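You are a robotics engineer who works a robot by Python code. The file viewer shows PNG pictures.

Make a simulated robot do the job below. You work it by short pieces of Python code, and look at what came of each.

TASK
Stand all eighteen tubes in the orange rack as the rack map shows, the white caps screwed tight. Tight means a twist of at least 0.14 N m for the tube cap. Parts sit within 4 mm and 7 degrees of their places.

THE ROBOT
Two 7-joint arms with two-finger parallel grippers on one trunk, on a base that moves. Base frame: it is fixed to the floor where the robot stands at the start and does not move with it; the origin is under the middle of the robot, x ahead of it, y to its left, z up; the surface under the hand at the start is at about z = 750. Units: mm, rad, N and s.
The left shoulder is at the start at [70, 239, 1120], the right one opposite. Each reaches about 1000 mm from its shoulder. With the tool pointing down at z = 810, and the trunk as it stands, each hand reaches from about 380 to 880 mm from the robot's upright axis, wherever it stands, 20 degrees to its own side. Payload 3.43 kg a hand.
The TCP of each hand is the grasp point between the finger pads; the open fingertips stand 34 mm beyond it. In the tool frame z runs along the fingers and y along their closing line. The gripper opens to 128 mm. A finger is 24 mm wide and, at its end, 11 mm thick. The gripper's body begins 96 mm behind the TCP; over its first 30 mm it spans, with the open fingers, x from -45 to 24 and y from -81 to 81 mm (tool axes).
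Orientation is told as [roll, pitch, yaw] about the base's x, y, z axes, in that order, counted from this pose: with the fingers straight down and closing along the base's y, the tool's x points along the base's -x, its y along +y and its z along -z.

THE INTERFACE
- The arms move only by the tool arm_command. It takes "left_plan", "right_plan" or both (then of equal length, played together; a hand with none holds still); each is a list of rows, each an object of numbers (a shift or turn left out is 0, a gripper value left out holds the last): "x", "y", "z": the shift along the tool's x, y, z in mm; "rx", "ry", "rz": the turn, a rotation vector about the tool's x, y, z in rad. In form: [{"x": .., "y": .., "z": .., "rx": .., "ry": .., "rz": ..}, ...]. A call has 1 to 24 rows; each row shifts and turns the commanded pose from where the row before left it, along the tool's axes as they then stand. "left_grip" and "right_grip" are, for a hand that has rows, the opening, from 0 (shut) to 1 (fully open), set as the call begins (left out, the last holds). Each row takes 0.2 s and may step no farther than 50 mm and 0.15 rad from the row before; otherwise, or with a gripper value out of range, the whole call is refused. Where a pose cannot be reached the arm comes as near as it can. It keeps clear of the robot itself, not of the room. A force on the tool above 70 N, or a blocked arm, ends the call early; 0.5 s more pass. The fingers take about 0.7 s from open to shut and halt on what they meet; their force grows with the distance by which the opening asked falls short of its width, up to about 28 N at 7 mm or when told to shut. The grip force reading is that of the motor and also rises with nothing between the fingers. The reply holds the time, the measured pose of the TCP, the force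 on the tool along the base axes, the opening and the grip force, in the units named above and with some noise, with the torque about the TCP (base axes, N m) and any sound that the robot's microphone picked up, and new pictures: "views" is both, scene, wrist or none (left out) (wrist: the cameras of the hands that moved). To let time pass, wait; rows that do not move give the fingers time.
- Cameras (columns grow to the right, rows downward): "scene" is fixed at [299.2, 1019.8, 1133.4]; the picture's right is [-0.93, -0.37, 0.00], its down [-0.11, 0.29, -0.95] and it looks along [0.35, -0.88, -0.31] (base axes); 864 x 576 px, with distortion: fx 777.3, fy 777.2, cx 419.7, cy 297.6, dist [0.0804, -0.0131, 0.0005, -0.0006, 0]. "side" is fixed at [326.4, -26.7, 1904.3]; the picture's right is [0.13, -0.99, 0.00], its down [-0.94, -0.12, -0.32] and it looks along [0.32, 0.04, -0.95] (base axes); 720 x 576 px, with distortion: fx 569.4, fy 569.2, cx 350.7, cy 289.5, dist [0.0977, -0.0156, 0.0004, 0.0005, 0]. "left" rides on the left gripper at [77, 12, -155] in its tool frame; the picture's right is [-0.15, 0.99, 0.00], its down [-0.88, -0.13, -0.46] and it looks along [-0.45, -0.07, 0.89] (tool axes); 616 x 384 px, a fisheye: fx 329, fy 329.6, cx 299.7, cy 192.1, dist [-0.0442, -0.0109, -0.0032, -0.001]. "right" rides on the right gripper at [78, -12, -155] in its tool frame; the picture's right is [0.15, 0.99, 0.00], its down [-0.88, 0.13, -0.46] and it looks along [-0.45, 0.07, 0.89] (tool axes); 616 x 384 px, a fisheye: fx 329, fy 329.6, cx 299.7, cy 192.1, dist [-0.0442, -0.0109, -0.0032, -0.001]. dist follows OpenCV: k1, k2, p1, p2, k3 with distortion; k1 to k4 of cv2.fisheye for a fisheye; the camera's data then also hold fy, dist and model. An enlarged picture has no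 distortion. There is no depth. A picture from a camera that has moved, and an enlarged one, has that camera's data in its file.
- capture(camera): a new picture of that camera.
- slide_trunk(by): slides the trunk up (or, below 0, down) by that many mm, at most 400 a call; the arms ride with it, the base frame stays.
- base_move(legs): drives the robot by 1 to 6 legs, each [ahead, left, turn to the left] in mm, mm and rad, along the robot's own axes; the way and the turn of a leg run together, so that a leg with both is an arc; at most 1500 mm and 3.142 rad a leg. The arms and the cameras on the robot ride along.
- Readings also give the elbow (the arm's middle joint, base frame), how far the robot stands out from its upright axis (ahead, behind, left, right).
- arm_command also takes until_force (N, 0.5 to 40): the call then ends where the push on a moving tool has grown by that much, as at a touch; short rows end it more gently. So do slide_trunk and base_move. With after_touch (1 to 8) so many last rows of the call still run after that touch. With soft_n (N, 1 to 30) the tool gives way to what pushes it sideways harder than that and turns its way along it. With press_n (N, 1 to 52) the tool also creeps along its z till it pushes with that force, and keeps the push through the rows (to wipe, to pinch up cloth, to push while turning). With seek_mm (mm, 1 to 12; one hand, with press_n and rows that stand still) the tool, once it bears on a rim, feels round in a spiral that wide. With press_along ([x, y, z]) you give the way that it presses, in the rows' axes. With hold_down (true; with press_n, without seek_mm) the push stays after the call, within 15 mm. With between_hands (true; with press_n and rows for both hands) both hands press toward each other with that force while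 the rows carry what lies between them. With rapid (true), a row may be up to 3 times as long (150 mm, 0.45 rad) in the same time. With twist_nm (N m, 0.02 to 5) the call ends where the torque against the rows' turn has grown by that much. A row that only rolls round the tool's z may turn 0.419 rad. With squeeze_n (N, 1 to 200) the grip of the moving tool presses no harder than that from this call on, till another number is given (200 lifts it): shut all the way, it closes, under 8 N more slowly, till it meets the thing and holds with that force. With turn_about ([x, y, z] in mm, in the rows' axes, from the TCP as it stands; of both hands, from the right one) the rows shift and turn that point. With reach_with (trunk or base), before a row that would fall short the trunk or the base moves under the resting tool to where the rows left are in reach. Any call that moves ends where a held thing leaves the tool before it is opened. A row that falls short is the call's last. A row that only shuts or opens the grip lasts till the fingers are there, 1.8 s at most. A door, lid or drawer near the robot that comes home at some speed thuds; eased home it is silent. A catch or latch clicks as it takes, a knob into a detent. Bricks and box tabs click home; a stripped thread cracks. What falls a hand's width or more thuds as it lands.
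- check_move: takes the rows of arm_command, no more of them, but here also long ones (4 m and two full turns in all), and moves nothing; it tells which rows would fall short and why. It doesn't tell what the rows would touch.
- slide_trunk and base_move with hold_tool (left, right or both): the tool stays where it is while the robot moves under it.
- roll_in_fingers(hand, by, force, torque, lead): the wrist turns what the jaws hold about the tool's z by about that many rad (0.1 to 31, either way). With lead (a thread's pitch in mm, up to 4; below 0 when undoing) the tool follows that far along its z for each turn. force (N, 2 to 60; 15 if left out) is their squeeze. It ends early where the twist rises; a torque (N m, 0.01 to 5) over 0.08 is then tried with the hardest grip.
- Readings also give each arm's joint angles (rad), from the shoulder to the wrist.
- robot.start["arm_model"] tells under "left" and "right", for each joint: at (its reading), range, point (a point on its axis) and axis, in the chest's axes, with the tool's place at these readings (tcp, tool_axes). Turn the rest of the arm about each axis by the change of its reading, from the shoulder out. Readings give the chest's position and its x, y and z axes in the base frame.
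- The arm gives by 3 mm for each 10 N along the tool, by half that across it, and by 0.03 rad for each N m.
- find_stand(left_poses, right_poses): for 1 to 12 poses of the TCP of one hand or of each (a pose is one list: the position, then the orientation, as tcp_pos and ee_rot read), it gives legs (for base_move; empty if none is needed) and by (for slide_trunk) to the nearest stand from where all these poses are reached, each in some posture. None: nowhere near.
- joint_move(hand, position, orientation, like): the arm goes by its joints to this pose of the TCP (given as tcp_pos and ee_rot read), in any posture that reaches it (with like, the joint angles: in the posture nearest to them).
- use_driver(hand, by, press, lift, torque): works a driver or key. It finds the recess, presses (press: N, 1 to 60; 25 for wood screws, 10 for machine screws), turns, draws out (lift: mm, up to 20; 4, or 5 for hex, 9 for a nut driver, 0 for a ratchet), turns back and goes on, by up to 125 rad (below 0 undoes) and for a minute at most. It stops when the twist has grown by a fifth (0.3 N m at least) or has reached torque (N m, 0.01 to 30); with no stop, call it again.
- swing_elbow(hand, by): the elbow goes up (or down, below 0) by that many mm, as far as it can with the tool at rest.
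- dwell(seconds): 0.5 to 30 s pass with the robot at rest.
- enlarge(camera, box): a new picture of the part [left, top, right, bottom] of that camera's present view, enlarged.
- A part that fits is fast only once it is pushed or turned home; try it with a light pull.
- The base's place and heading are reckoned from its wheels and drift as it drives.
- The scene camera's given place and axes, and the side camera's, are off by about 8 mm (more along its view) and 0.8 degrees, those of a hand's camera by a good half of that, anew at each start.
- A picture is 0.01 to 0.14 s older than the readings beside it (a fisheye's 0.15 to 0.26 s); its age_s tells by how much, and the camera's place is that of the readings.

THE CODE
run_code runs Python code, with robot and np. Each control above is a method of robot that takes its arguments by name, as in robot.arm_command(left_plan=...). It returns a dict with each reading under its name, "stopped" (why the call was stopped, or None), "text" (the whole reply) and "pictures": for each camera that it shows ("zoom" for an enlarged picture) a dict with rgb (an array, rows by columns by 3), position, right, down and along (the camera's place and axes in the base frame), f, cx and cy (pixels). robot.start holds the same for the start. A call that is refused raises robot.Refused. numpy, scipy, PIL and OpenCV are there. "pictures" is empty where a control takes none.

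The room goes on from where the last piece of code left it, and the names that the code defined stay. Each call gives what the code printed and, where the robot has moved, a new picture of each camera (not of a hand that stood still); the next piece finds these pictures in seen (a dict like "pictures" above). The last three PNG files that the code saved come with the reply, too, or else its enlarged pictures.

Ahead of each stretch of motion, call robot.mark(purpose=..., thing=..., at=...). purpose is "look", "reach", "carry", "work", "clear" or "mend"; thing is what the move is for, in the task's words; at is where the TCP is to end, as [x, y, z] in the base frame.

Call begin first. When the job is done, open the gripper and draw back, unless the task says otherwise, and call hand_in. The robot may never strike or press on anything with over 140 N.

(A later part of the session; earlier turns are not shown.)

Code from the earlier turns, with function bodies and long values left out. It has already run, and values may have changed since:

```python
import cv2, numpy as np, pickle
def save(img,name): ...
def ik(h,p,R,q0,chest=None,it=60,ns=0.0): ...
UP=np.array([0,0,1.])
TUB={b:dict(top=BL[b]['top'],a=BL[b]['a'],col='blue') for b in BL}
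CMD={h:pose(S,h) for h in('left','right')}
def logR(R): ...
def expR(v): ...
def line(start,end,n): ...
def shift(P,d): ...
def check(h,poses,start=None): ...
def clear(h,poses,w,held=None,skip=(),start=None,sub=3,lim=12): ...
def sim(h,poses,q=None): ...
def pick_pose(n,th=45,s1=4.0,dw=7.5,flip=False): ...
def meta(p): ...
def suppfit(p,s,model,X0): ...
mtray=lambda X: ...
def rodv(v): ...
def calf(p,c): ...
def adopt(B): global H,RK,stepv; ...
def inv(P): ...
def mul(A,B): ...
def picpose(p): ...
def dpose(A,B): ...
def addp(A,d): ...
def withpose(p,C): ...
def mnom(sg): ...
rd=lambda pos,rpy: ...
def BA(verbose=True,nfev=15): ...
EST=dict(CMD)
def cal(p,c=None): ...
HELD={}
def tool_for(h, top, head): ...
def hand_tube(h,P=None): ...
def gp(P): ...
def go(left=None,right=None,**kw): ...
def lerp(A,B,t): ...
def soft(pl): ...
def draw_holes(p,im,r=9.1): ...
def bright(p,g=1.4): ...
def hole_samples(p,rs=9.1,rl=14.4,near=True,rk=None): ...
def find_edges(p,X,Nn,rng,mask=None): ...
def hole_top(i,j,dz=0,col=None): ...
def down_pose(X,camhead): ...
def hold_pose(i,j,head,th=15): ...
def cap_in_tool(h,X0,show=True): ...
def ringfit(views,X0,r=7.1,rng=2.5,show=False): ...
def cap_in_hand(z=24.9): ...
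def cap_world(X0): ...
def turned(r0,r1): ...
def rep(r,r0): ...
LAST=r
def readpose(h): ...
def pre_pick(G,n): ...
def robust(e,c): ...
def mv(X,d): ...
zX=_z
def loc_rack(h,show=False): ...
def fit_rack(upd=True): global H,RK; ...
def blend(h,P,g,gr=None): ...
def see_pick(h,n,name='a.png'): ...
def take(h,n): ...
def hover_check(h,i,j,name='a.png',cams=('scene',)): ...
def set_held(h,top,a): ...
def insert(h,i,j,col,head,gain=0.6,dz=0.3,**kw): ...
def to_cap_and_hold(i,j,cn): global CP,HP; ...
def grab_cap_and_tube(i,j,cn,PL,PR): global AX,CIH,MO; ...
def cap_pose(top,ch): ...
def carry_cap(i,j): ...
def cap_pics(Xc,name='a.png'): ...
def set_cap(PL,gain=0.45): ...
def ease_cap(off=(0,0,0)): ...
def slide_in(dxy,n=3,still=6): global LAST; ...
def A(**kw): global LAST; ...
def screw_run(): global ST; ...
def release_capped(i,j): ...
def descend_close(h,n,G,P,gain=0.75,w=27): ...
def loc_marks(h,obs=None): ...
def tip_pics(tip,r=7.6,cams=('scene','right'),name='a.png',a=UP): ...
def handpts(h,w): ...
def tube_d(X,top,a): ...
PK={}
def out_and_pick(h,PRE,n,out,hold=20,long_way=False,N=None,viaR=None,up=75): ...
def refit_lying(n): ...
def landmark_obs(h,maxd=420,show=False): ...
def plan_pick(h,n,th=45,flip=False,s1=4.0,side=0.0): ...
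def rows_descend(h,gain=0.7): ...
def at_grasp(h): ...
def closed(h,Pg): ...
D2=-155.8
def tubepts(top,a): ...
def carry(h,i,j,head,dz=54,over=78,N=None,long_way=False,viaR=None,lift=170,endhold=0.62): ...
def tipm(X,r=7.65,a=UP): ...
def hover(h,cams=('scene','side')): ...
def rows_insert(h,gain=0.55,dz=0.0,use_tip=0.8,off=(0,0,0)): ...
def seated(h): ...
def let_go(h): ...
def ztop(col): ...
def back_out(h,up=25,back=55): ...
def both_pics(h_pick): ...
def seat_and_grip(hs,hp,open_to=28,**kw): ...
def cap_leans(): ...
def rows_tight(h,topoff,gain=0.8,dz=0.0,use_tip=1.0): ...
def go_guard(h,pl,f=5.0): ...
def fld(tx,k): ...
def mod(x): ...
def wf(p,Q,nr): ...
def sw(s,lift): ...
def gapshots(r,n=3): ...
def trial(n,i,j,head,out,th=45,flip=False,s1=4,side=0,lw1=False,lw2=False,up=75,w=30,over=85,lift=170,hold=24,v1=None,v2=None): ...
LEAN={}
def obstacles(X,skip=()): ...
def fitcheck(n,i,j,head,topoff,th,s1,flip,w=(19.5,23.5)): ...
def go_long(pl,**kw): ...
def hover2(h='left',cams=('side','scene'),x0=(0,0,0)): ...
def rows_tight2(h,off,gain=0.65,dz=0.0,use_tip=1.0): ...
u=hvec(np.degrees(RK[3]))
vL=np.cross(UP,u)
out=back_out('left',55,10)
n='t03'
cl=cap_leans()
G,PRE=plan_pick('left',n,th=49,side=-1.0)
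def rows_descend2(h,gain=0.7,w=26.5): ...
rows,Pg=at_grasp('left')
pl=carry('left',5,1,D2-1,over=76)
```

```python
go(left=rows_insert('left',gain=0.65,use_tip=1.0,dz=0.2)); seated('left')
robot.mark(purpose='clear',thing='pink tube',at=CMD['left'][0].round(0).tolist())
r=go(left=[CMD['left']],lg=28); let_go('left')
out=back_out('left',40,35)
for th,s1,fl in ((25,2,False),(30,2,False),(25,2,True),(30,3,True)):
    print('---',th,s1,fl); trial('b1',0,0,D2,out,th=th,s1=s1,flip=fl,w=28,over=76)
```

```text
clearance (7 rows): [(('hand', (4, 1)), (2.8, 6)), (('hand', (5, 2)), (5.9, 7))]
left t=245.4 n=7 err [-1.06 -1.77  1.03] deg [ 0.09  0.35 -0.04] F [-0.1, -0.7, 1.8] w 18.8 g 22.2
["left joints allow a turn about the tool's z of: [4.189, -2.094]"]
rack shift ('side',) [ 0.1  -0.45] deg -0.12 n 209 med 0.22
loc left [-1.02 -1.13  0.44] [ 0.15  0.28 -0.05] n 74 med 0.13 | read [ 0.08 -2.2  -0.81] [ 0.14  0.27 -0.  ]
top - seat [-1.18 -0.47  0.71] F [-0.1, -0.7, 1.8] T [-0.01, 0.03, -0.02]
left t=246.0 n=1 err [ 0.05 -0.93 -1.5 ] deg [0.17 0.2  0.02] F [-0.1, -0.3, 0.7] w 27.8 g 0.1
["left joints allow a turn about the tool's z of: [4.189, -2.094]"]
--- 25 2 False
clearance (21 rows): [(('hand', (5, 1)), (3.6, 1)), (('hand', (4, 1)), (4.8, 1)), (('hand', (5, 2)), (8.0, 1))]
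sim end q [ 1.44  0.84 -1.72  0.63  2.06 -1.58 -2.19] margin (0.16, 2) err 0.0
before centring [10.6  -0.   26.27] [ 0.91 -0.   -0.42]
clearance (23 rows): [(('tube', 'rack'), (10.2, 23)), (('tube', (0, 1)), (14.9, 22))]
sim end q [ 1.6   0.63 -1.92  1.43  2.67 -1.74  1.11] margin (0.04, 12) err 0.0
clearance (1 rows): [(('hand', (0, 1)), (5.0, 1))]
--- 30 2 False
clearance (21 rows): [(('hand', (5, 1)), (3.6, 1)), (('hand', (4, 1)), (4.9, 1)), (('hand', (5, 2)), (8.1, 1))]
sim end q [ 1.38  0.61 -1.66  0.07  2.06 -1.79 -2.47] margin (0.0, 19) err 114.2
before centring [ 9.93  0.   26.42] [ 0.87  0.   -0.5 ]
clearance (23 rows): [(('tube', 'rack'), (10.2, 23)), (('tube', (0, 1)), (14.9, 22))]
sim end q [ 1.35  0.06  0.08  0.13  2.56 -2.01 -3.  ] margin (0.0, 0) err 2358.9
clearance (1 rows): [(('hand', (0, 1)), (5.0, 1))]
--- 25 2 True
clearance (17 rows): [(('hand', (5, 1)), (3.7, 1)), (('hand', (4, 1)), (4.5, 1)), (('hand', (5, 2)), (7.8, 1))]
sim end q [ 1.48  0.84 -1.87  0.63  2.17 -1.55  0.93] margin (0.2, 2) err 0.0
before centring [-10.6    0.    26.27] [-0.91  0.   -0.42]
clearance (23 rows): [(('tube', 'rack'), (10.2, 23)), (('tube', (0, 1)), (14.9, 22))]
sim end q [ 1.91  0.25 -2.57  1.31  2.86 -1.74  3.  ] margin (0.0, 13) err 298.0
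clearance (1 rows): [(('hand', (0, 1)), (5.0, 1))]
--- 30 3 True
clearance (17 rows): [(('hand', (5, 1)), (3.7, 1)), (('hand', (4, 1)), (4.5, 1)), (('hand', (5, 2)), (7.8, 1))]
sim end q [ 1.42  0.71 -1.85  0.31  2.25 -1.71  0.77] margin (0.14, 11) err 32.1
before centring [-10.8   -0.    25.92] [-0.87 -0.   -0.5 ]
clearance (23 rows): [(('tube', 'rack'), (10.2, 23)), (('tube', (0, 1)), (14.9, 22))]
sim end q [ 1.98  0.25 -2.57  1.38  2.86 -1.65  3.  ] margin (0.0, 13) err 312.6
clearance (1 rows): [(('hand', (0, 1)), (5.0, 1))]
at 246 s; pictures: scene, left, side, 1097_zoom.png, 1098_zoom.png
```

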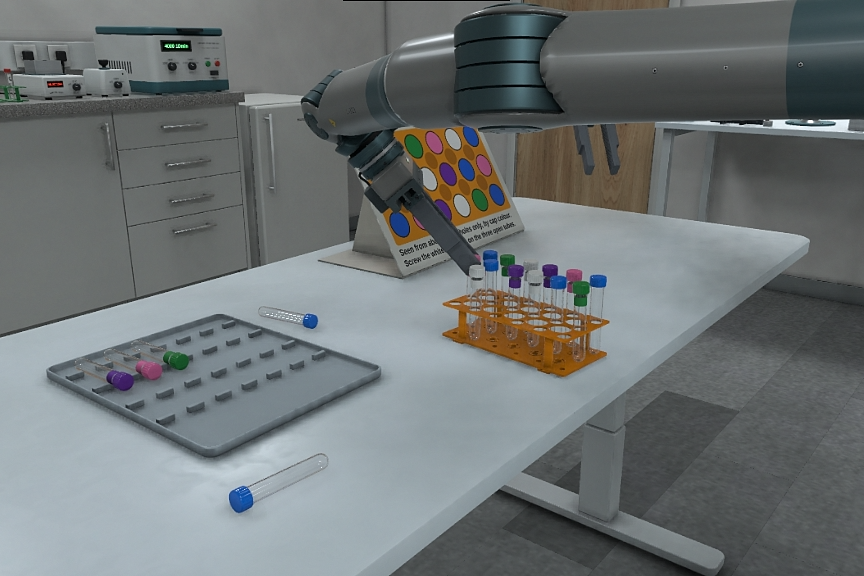

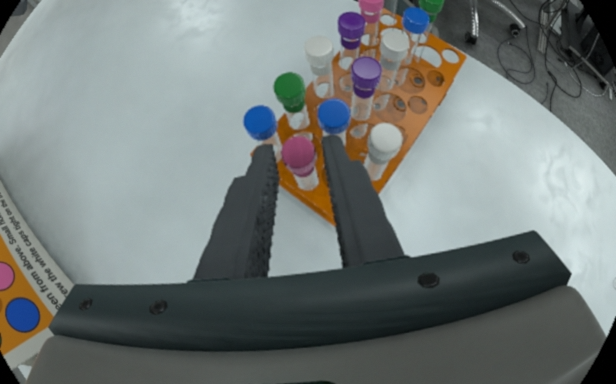

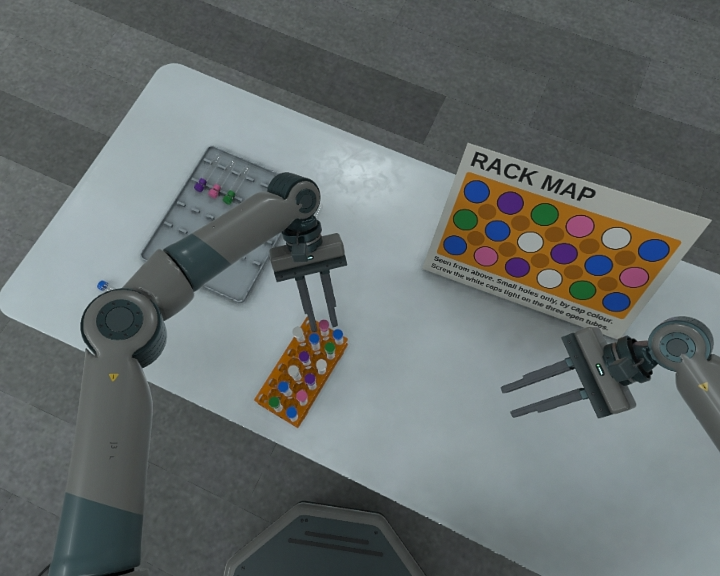

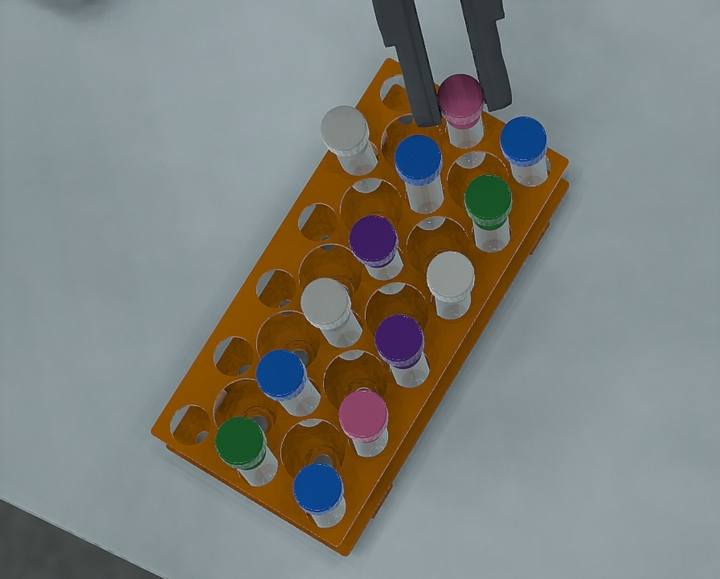

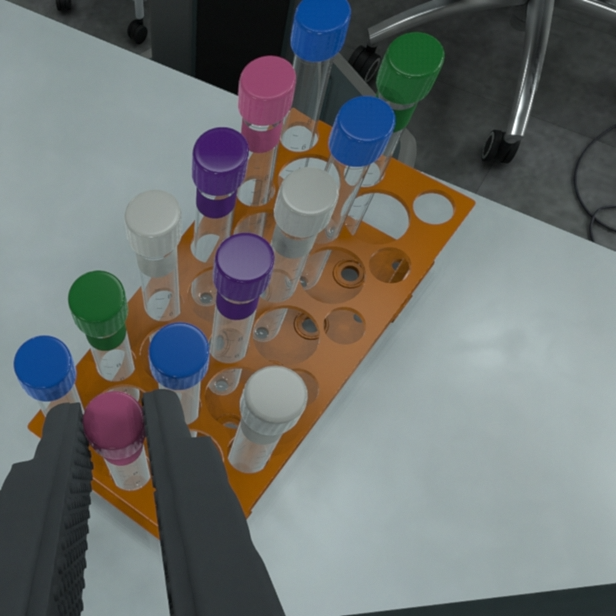

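```python
def plan_pick(h,n,th=45,flip=False,s1=4.0,side=0.0,dw=None):
    dw=dw or (7.6 if th>35 else 6.0)
    G=pick_pose(n,th,s1,dw,flip); G=shift(G,side*np.cross(UP,-TUB[n]['a'])); PK[h]=(n,G); return G,pre_pick(G,n)
for head in (-150,-142,-134):
    print('---',head); trial('b1',0,0,head,out,th=24,s1=2,w=28,over=76)
    fitcheck('b1',0,0,head,0,24,2,False,w=(19.5,35))
G,PRE=plan_pick('left','b1',th=24,s1=2)
pl=out_and_pick('left',PRE,'b1',out,hold=24,up=75); print(check('left',pl+[G]))
```

```text
--- -150
clearance (21 rows): [(('hand', (5, 1)), (3.6, 1)), (('hand', (4, 1)), (4.8, 1)), (('hand', (5, 2)), (8.0, 1))]
sim end q [ 1.45  0.86 -1.73  0.68  2.05 -1.56 -2.16] margin (0.16, 2) err 0.0
before centring [11.39 -0.   27.71] [ 0.91 -0.   -0.41]
clearance (23 rows): [(('tube', 'rack'), (10.2, 23)), (('tube', (0, 1)), (15.1, 22))]
sim end q [ 1.56  0.69 -1.87  1.45  2.68 -1.69  1.17] margin (0.02, 12) err 0.0
clearance (1 rows): [(('hand', (0, 1)), (8.6, 1))]
-150 0 24 2 [{}, {}] pick {'table': 2.3}
--- -142
clearance (21 rows): [(('hand', (5, 1)), (3.6, 1)), (('hand', (4, 1)), (4.8, 1)), (('hand', (5, 2)), (8.0, 1))]
sim end q [ 1.45  0.86 -1.73  0.68  2.05 -1.56 -2.16] margin (0.16, 2) err 0.0
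before centring [11.39 -0.   27.71] [ 0.91 -0.   -0.41]
clearance (24 rows): [(('tube', 'rack'), (10.2, 24)), (('tube', (0, 1)), (15.2, 24))]
sim end q [ 1.53  0.77 -1.81  1.52  2.68 -1.59  1.26] margin (0.02, 11) err 0.0
clearance (1 rows): []
-142 0 24 2 [{}, {(1, 1): 6.4}] pick {'table': 2.3}
--- -134
clearance (21 rows): [(('hand', (5, 1)), (3.6, 1)), (('hand', (4, 1)), (4.8, 1)), (('hand', (5, 2)), (8.0, 1))]
sim end q [ 1.45  0.86 -1.73  0.68  2.05 -1.56 -2.16] margin (0.16, 2) err 0.0
before centring [11.39 -0.   27.71] [ 0.91 -0.   -0.41]
clearance (25 rows): [(('tube', 'rack'), (10.2, 25)), (('tube', (0, 1)), (14.9, 24))]
sim end q [ 1.49  0.86 -1.76  1.6   2.67 -1.48  1.34] margin (0.02, 9) err 0.0
clearance (1 rows): []
-134 0 24 2 [{}, {}] pick {'table': 2.3}
every row is in reach
at 246 s; pictures: scene, side
```

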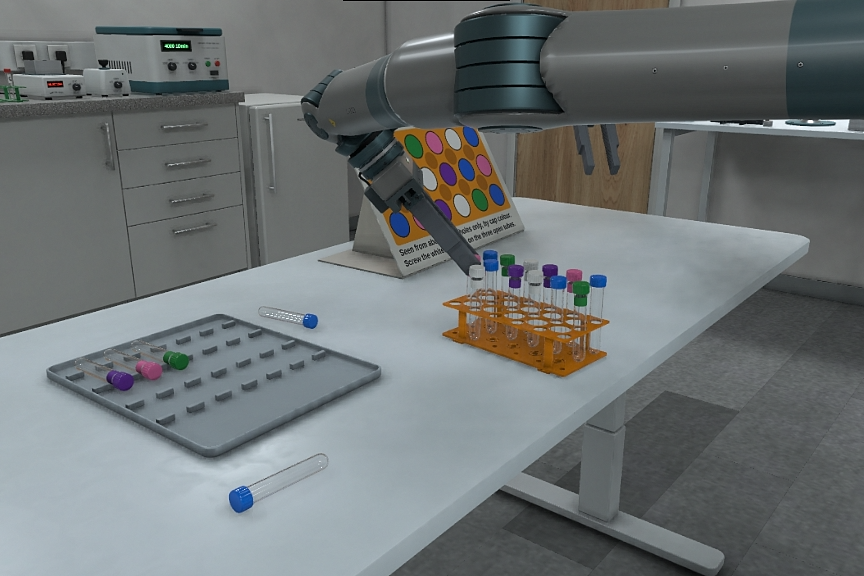

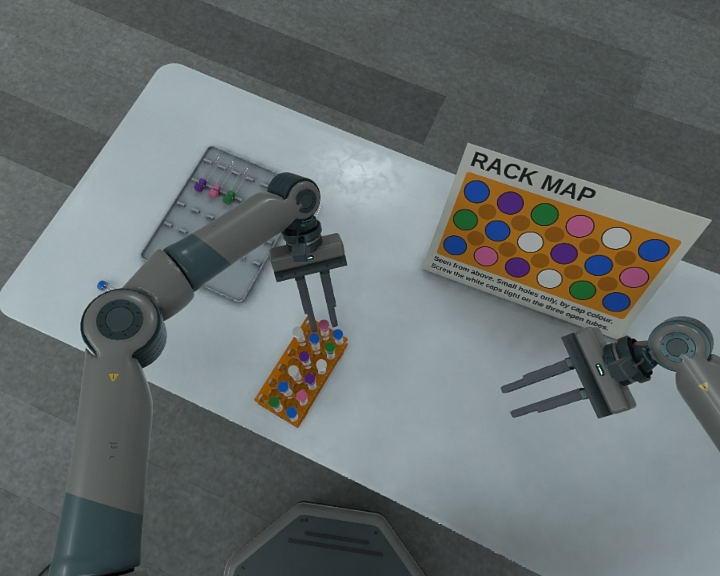

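```python
def plan_pick(h,n,th=45,flip=False,s1=4.0,side=0.0):
    G=pick_pose(n,th,s1,7.6,flip); G=shift(G,side*np.cross(UP,-TUB[n]['a'])); PK[h]=(n,G); return G,pre_pick(G,n)
n='b1'; G,PRE=plan_pick('left',n,th=24,s1=3)
print(G[1].T@(TUB[n]['top']-G[0]))
pl=out_and_pick('left',PRE,n,out,hold=24,up=70); clear('left',pl,28); sim('left',pl+[G]); print(check('left',pl+[G]))
robot.mark(purpose='reach',thing='blue tube',at=G[0].round(0).tolist())
go(left=pl)
EST['left']=loc_marks('left'); see_pick('left',n)
fit_rack(); cl=cap_leans(); LEAN.update(cl); print(LAST['left_joint angles'])
```

```text
[11.65 -0.   25.84]
clearance (21 rows): [(('hand', (5, 1)), (3.6, 1)), (('hand', (4, 1)), (4.8, 1)), (('hand', (5, 2)), (8.0, 1))]
sim end q [ 1.44  0.86 -1.73  0.68  2.05 -1.56 -2.16] margin (0.16, 2) err 0.0
every row is in reach
left t=251.3 n=21 err [ 1.96 -0.19 -2.49] deg [-0.04  0.07  0.07] F [-1.3, -0.4, 0.3] w 27.8 g 0.1
["left joints allow a turn about the tool's z of: [0.698, -5.236]"]
marks left 1 [ 0.82 -0.53 -3.25] [-0.    0.06  0.12] max res 0.4 | read [ 1.94 -0.66 -3.55] [-0.    0.06  0.12]
tube top in tool [ 8.05 -0.92 47.97]
rack shift ('side',) [-0.1  -0.11] deg 0.04 n 221 med 0.22
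cap offsets (along rack, to left): {(4, 0): [-2.4, 0.6], (2, 1): [-0.6, 2.5], (4, 2): [2.7, 1.0], (0, 2): [2.2, -1.3], (1, 2): [2.3, -1.5], (5, 2): [-2.4, 1.1], (2, 2): [1.8, 2.3], (3, 2): [1.0, -2.4], (0, 1): [2.0, 1.7], (3, 1): [-2.4, -0.7], (4, 1): [2.6, 1.3], (1, 1): [-0.8, 2.4], (5, 1): [0.4, -0.6]}
[1.4, 0.855, -1.471, 0.628, 1.855, -1.676, -2.157]
at 251 s; pictures: scene, left, side, a.png, leans.png
```

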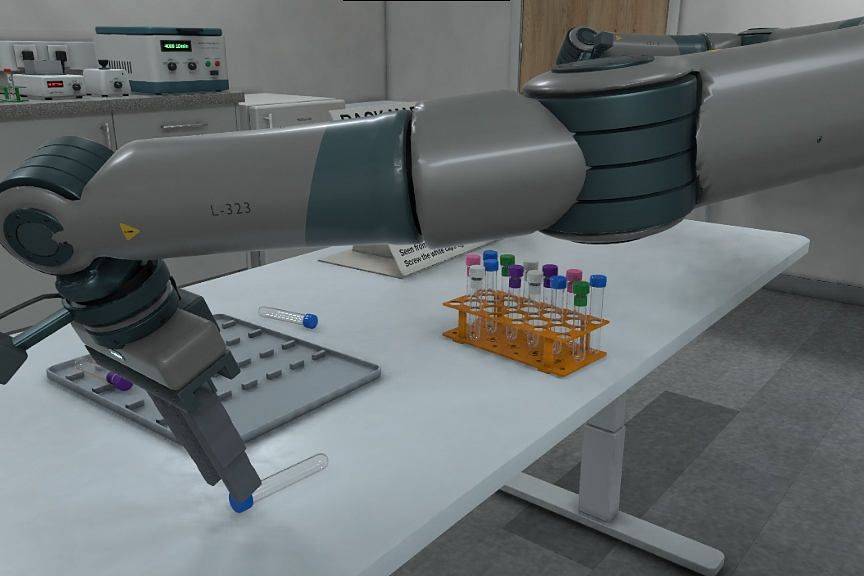

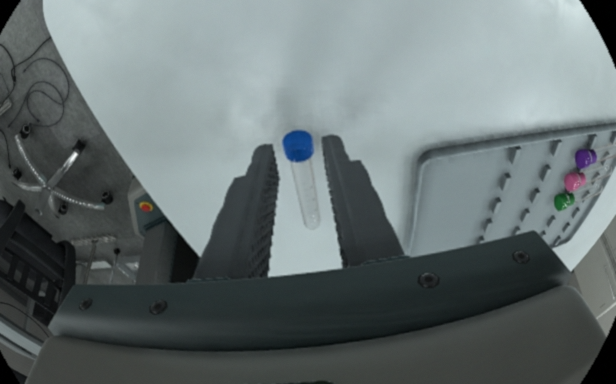

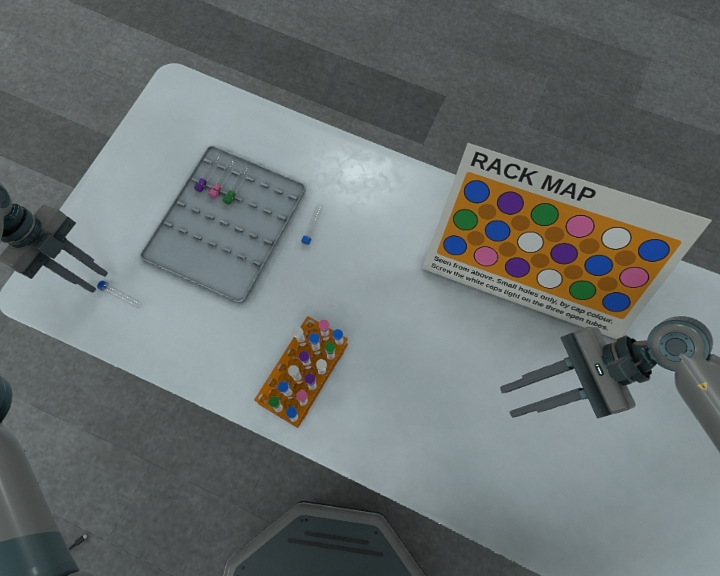

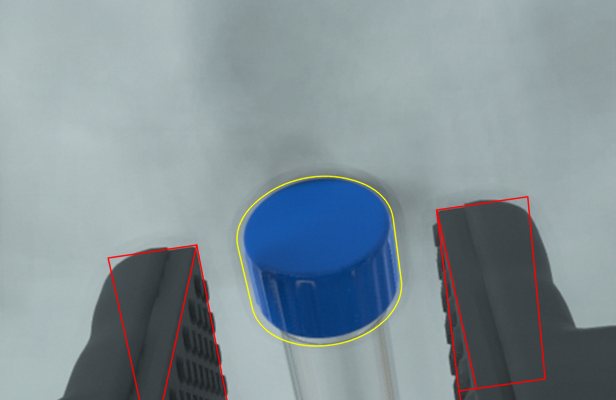

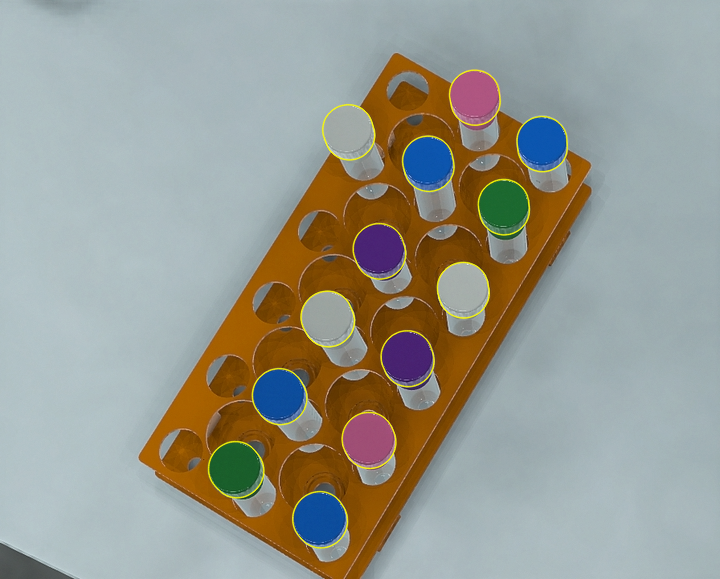

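```python
go(left=rows_descend('left',0.8))
rows,Pg=at_grasp('left')
r=go(left=rows,lg=0)
save(closed('left',Pg),'a.png')
pl=carry('left',0,0,-140,over=76)
```

```text
clearance (4 rows): [(('hand', 'table'), (2.2, 4)), (('hand', 'b1'), (3.7, 2))]
left t=252.5 n=4 err [ 0.56 -0.16  0.45] deg [ 0.03 -0.07  0.11] F [-0.3, 0.1, 0.6] w 27.8 g 0.1
["left joints allow a turn about the tool's z of: [0.873, -5.236]"]
marks left 1 [-0.25 -1.12  0.32] [ 0.01 -0.03  0.17] max res 0.1 | read [-0.04 -0.95  0.12] [ 0.01 -0.03  0.17]
at grasp: err world [-0.25 -1.12  0.32] tool [-1.17  0.16  0.14]
left t=253.0 n=1 err [-0.83 -0.55  0.51] deg [-0.02 -0.04 -0.4 ] F [0.1, -0.4, 0.1] w 18.8 g 27.9
["left joints allow a turn about the tool's z of: [0.873, -5.236]"]
before centring [12.73  0.17 25.37] [ 0.91 -0.   -0.41]
cap in the wrist picture: across [-0.14 -0.2 ] -> [12.6   0.   25.33]
clearance (24 rows): [(('tube', 'rack'), (10.2, 24)), (('tube', (0, 1)), (15.2, 23))]
sim end q [ 1.52  0.79 -1.8   1.54  2.68 -1.56  1.28] margin (0.01, 7) err 0.0
every row is in reach
at 253 s; pictures: scene, left, side, a.png
```

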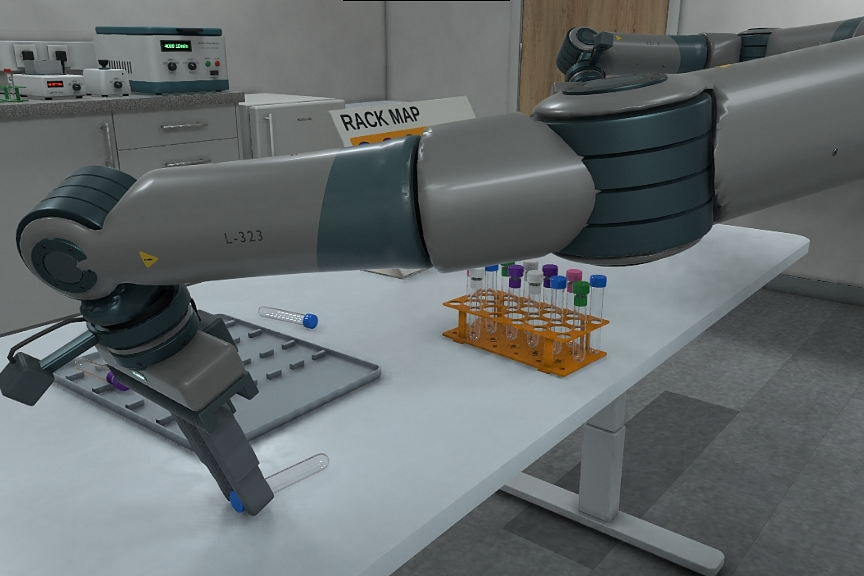

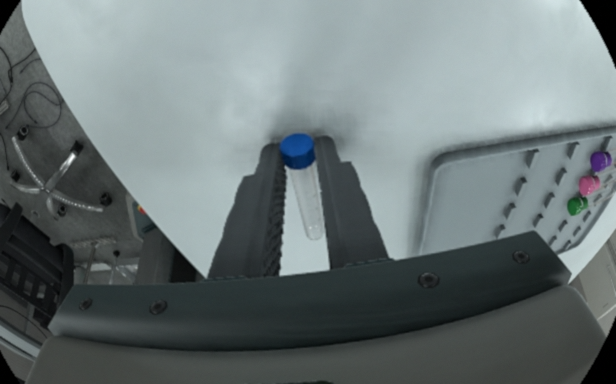

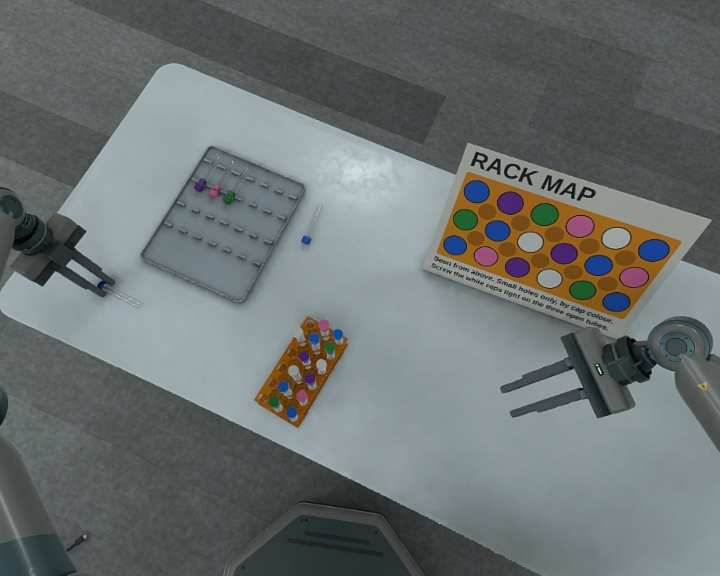

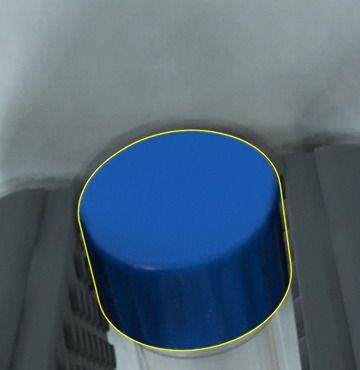

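```python
def simall(pl):
    q=np.array(LAST['left_joint angles']); Q=[]
    for p_,R_ in pl:
        q,e,m=ik('left',p_,R_,q,it=10,ns=0.1); Q.append(np.r_[q[3:],m])
    return np.array(Q)
print(simall(pl)[::2])
R0=CMD['left'][1]; R1=pl[-1][1]; Rm=R0@expR(0.5*logR(R0.T@R1)); print(Rm[:,2])
for lift in (170,110):
  for k in (0.0,0.35,0.6):
    ax=np.cross(Rm[:,2],-UP); an=np.arcsin(np.linalg.norm(ax)); V=rodv(ax/np.linalg.norm(ax)*an*k)@Rm
    print('lift',lift,'k',k); p_=carry('left',0,0,-140,over=76,lift=lift,viaR=V if k else None)
```

```text
[[ 0.71  1.86 -1.65 -2.1   0.36]
 [ 0.73  1.83 -1.79 -1.81  0.22]
 [ 0.74  1.86 -1.92 -1.5   0.09]
 [ 0.82  1.98 -1.99 -1.15  0.02]
 [ 0.91  2.15 -2.   -0.81  0.01]
 [ 0.98  2.32 -2.   -0.48  0.01]
 [ 1.05  2.48 -1.99 -0.16  0.02]
 [ 1.14  2.62 -1.96  0.2   0.05]
 [ 1.26  2.73 -1.88  0.57  0.13]
 [ 1.43  2.79 -1.74  0.97  0.07]
 [ 1.57  2.78 -1.55  1.25  0.09]
 [ 1.55  2.7  -1.55  1.26  0.17]]
[-0.61 -0.22 -0.76]
lift 170 k 0.0
clearance (24 rows): [(('tube', 'rack'), (10.2, 24)), (('tube', (0, 1)), (15.2, 23))]
sim end q [ 1.52  0.79 -1.8   1.54  2.68 -1.56  1.28] margin (0.01, 7) err 0.0
every row is in reach
lift 170 k 0.35
clearance (24 rows): [(('tube', 'rack'), (10.2, 24)), (('tube', (0, 1)), (15.2, 23))]
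sim end q [ 1.51  0.79 -1.8   1.54  2.67 -1.56  1.28] margin (0.07, 19) err 0.0
every row is in reach
lift 170 k 0.6
clearance (24 rows): [(('tube', 'rack'), (10.2, 24)), (('tube', (0, 1)), (15.2, 22))]
sim end q [ 1.51  0.79 -1.79  1.54  2.67 -1.56  1.28] margin (0.08, 19) err 0.0
every row is in reach
lift 110 k 0.0
clearance (24 rows): [(('tube', 'rack'), (10.2, 24)), (('tube', (0, 1)), (15.2, 23))]
sim end q [ 1.51  0.79 -1.79  1.54  2.67 -1.56  1.28] margin (0.06, 10) err 0.0
every row is in reach
lift 110 k 0.35
clearance (24 rows): [(('tube', 'rack'), (10.2, 24)), (('tube', (0, 1)), (15.2, 23))]
sim end q [ 1.51  0.8  -1.79  1.54  2.67 -1.57  1.29] margin (0.08, 19) err 0.0
every row is in reach
lift 110 k 0.6
clearance (24 rows): [(('tube', 'rack'), (10.2, 24)), (('tube', (0, 1)), (15.2, 22))]
sim end q [ 1.5   0.8  -1.78  1.54  2.66 -1.57  1.29] margin (0.1, 19) err 0.0
every row is in reach
at 253 s; pictures: scene, side
```

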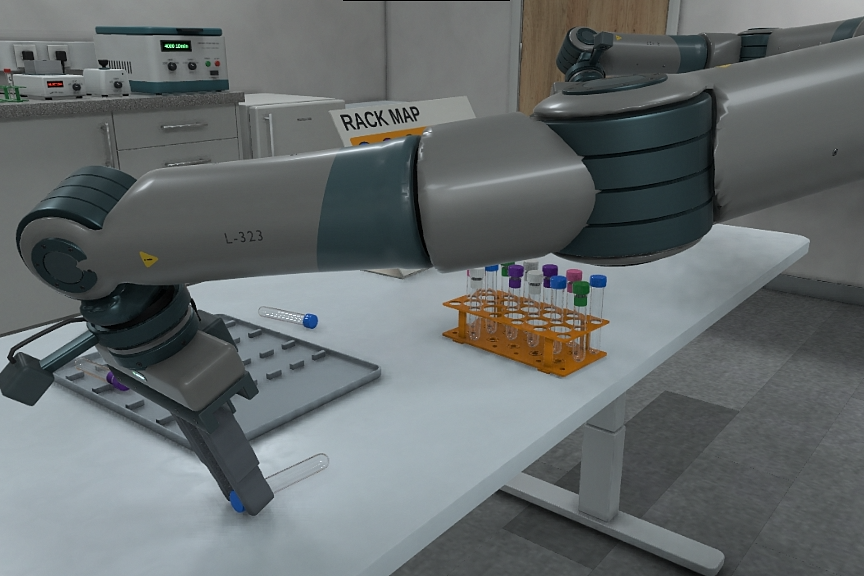

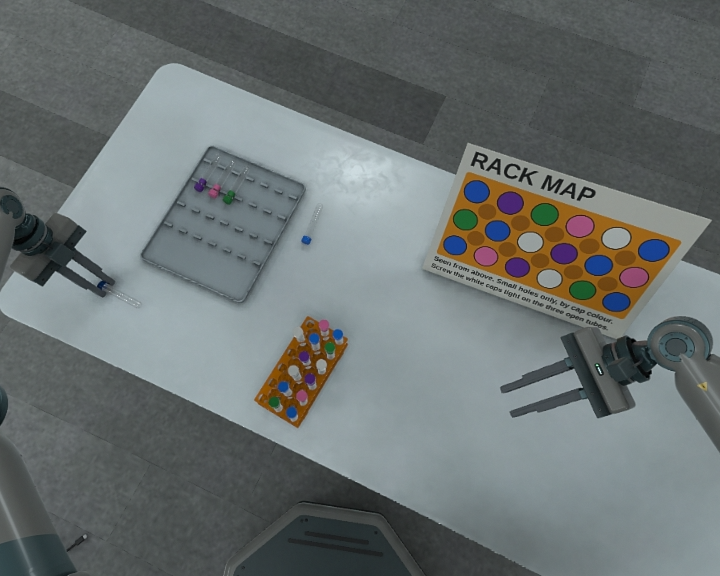

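```python
pl=p_
zs=[float((tubepts(*HELD['left'])@R_.T+p0_)[:,2].min()-749.8) for p0_,R_ in pl]; print(np.round(zs))
assert min(zs[1:])>10
robot.mark(purpose='carry',thing='blue tube',at=(pl[-1][0]-54*UP).round(0).tolist())
go(left=pl); hover('left'); print(LAST['left_joint angles'],LAST['left_elbow'])
```

```text
[ 19.  52.  80.  98. 107. 111. 112. 112. 111. 111. 110. 110. 110. 110. 111. 113. 116. 119. 123. 121.  94.  69.  60.  58.]
left t=258.8 n=24 err [-0.19 -0.81  2.49] deg [-0.17 -0.16 -0.17] F [0.0, -0.4, -0.4] w 18.8 g 27.8
["left joints allow a turn about the tool's z of: [4.712, -1.92]"]
rack shift ('side',) [-0.05 -0.08] deg 0.10 n 205 med 0.23
loc left [-0.14 -1.73  1.32] [-0.1  -0.12 -0.12] n 9 med 0.19 | read [-0.01 -1.72  1.33] [-0.13 -0.19 -0.13]
top - hole [-0.17 -1.65] tip - hole: model [ 0.03 -1.82] seen [-0.41 -1.04] in-hand shift [0.16 0.87]
[1.491, 0.808, -1.74, 1.562, 2.651, -1.574, 1.311] [390.4, 527.8, 1086.3]
at 259 s; pictures: scene, left, side, hov.png
```

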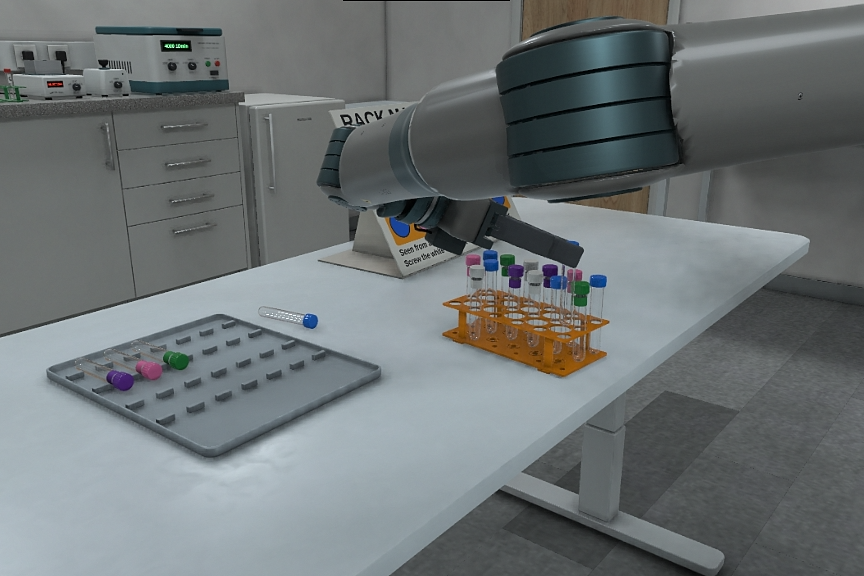

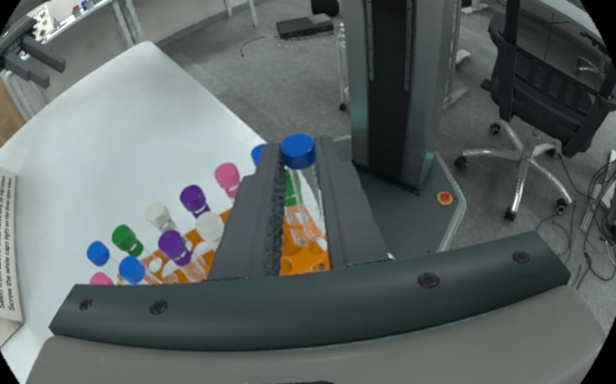

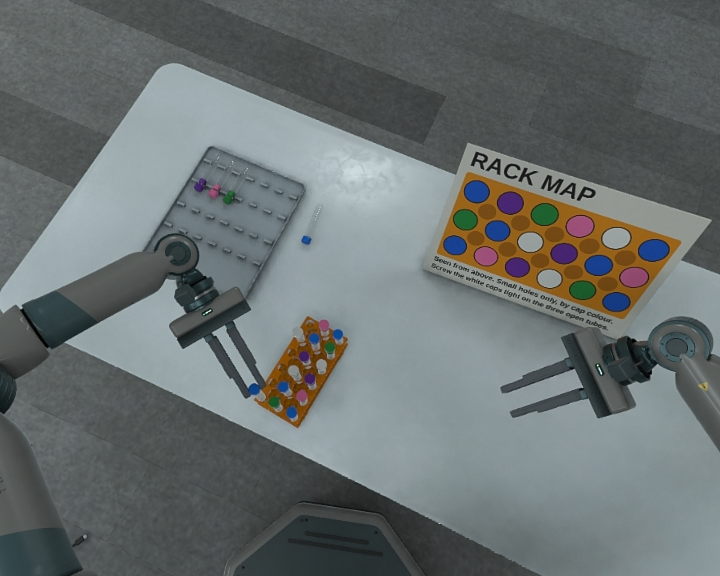

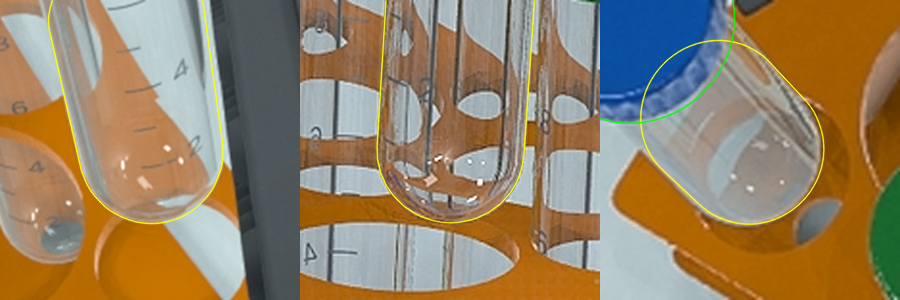

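```python
go(left=rows_insert('left',gain=0.6,use_tip=1.0,dz=0.0)); seated('left')
robot.mark(purpose='clear',thing='blue tube',at=CMD['left'][0].round(0).tolist())
r=go(left=[CMD['left']],lg=26.3); let_go('left')
out=back_out('left',35,45)
trial('t00',1,0,D2,out,th=45,side=0.8,w=26.3,over=76)
p=zX('scene',hole_top(0,0)-50*UP,60); save(bright(p,1.3),'b.png')
```

```text
clearance (7 rows): []
left t=260.5 n=7 err [-1.56  2.72  1.54] deg [-0.13 -0.1   0.03] F [-1.1, -0.5, 0.0] w 18.8 g 28.0
["left joints allow a turn about the tool's z of: [4.538, -1.92]"]
rack shift ('side',) [-0.8   0.47] deg 0.17 n 188 med 0.24
loc left [-1.2   1.37  0.33] [-0.07 -0.01  0.08] n 5 med 0.11 | read [-0.98  1.49  0.39] [-0.11 -0.03  0.11]
top - seat [-0.34  0.9   0.35] F [-1.1, -0.5, 0.0] T [-0.06, 0.0, -0.01]
left t=261.0 n=1 err [-1.5   2.41  1.54] deg [-0.03 -0.03 -0.04] F [-0.1, 0.1, -0.3] w 25.9 g 0.0
["left joints allow a turn about the tool's z of: [4.538, -1.92]"]
clearance (19 rows): [(('hand', (0, 0)), (2.7, 1)), (('hand', (1, 1)), (11.5, 1))]
sim end q [ 1.33  0.7  -1.56  0.9   1.63 -0.58 -0.16] margin (0.26, 0) err 0.0
before centring [ 9.45 -0.8  25.8 ] [ 0.71 -0.   -0.71]
clearance (18 rows): [(('hand', 't01'), (5.8, 1)), (('tube', 'rack'), (10.2, 18)), (('tube', (1, 1)), (14.4, 17))]
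sim end q [ 1.66  0.64 -1.8   1.53  2.4  -1.63  1.26] margin (0.22, 11) err 0.0
clearance (1 rows): [(('hand', (1, 1)), (6.1, 1)), (('hand', (0, 0)), (6.5, 1))]
at 261 s; pictures: scene, left, side, b.png
```

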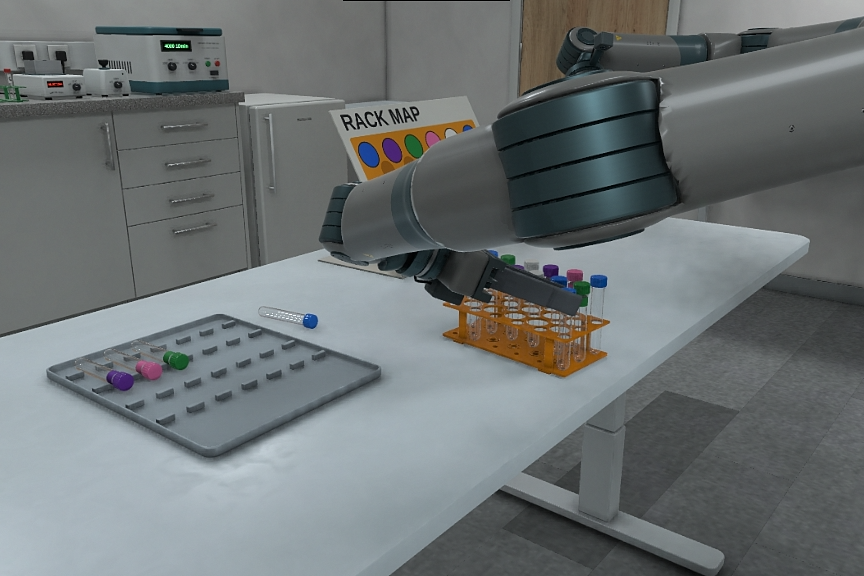

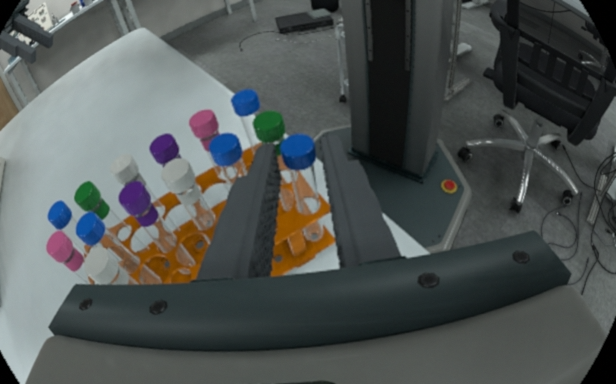

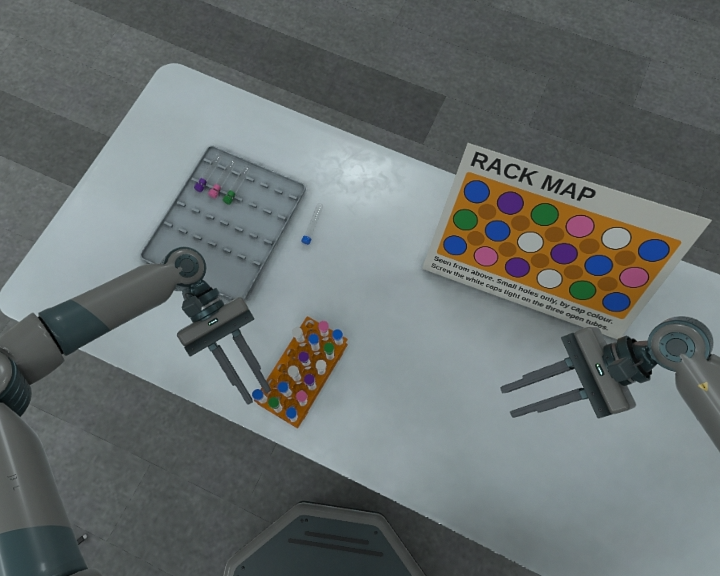

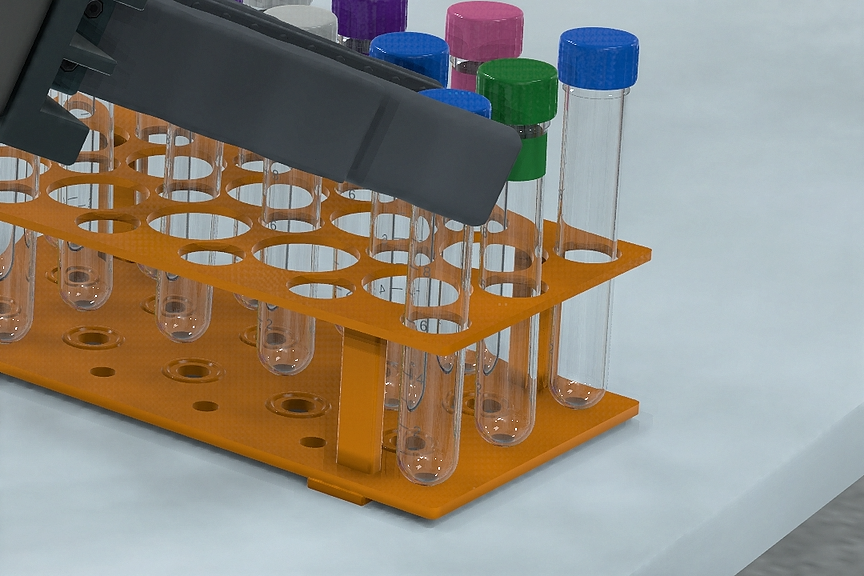

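```python
n='t00'; G,PRE=plan_pick('left',n,th=45,side=0.6)
pl=out_and_pick('left',PRE,n,out,hold=28,up=70); clear('left',pl,26); sim('left',pl+[G]); print(check('left',pl+[G]))
robot.mark(purpose='reach',thing='purple tube',at=G[0].round(0).tolist())
go(left=pl)
EST['left']=loc_marks('left'); see_pick('left',n)
fit_rack(); cl=cap_leans(); LEAN.update(cl)
```

```text
clearance (19 rows): [(('hand', (0, 0)), (2.6, 1)), (('hand', (1, 1)), (11.6, 1))]
sim end q [ 1.33  0.7  -1.56  0.9   1.63 -0.58 -0.15] margin (0.26, 0) err 0.0
every row is in reach
left t=265.2 n=19 err [0.74 1.41 2.77] deg [ 0.06  0.07 -0.22] F [-0.2, 0.8, 0.0] w 25.9 g 0.0
["left joints allow a turn about the tool's z of: [2.793, -3.142]"]
marks left 3 [ 0.17 -0.98  3.34] [-0.02  0.   -0.22] max res 0.5 | read [-0.2  -0.35  1.64] [-0.02  0.   -0.22]
tube top in tool [18.83  0.39 52.26]
rack shift ('side',) [-0.16 -0.14] deg 0.04 n 187 med 0.23
cap offsets (along rack, to left): {(4, 0): [-2.2, 0.8], (2, 1): [-0.7, 2.4], (4, 2): [1.9, 1.8], (0, 2): [2.2, -1.4], (1, 2): [2.2, -1.6], (5, 2): [-2.4, 1.0], (2, 2): [1.3, 2.4], (3, 2): [0.6, -2.4], (0, 1): [1.8, 1.9], (3, 1): [-2.4, -0.6], (4, 1): [2.0, 1.6], (1, 1): [-0.7, 2.4], (5, 1): [-1.3, -1.5], (0, 0): [-0.6, 0.7]}
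at 265 s; pictures: scene, left, side, a.png, leans.png
```

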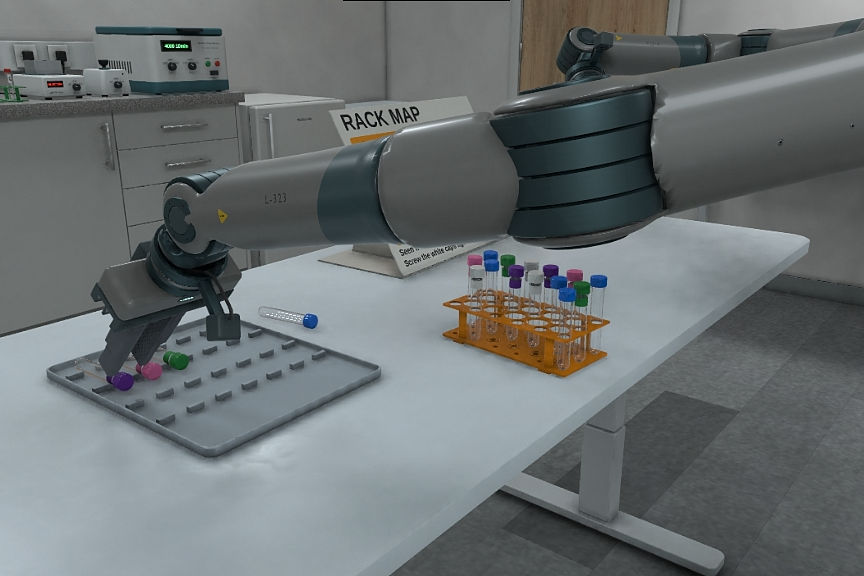

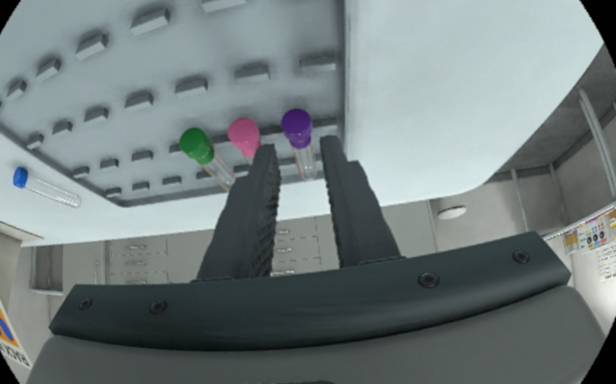

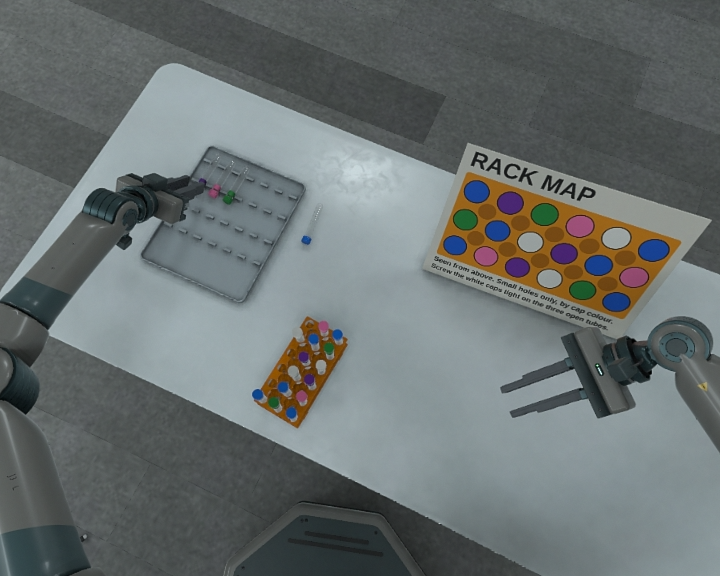

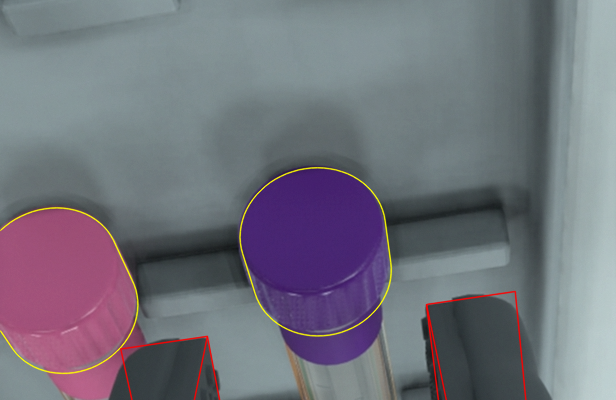

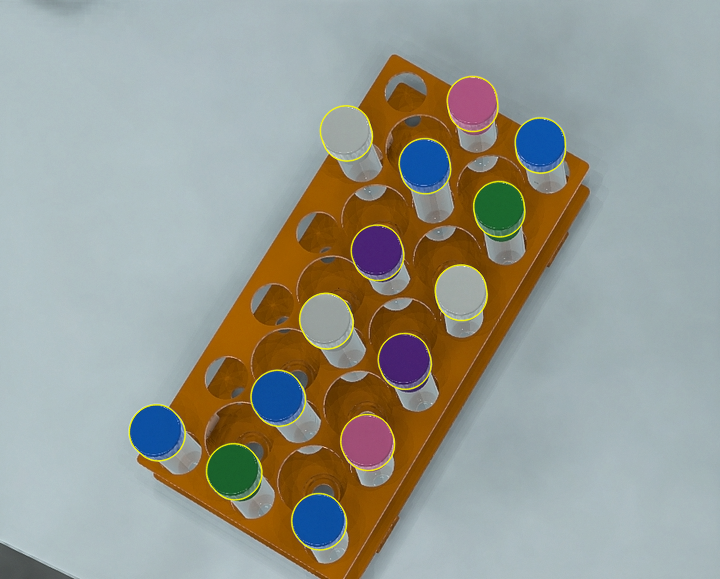

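```python
go(left=rows_descend('left',0.6))
rows,Pg=at_grasp('left')
r=go(left=rows,lg=0)
save(closed('left',Pg),'a.png')
pl=carry('left',1,0,D2,over=76)
```

```text
clearance (4 rows): [(('hand', 't01'), (2.0, 2)), (('hand', 'tray'), (2.0, 4)), (('hand', 't00'), (2.4, 4))]
left t=266.4 n=4 err [1.16 2.8  0.62] deg [-0.02  0.09 -0.3 ] F [-0.4, 0.2, 0.2] w 25.9 g 0.0
["left joints allow a turn about the tool's z of: [2.793, -3.142]"]
marks left 2 [-0.33  1.   -0.5 ] [-0.11  0.03 -0.23] max res 0.3 | read [ 0.05  1.53 -0.78] [-0.1   0.02 -0.22]
at grasp: err world [-0.33  1.   -0.5 ] tool [ 0.79  0.86 -0.06]
left t=267.0 n=1 err [ 1.51 -0.45 -0.85] deg [ 0.02  0.08 -0.12] F [-0.2, -1.0, 0.1] w 18.8 g 28.0
["left joints allow a turn about the tool's z of: [2.793, -3.142]"]
before centring [ 8.75 -0.45 24.92] [ 0.71 -0.   -0.71]
cap in the wrist picture: across [-1.02 -0.06] -> [ 7.78  0.   24.59]
clearance (18 rows): [(('hand', 't01'), (5.9, 1)), (('tube', 'rack'), (10.2, 18)), (('tube', (1, 1)), (14.4, 18))]
sim end q [ 1.66  0.64 -1.8   1.54  2.4  -1.63  1.26] margin (0.22, 11) err 0.0
every row is in reach
at 267 s; pictures: scene, left, side, a.png
```

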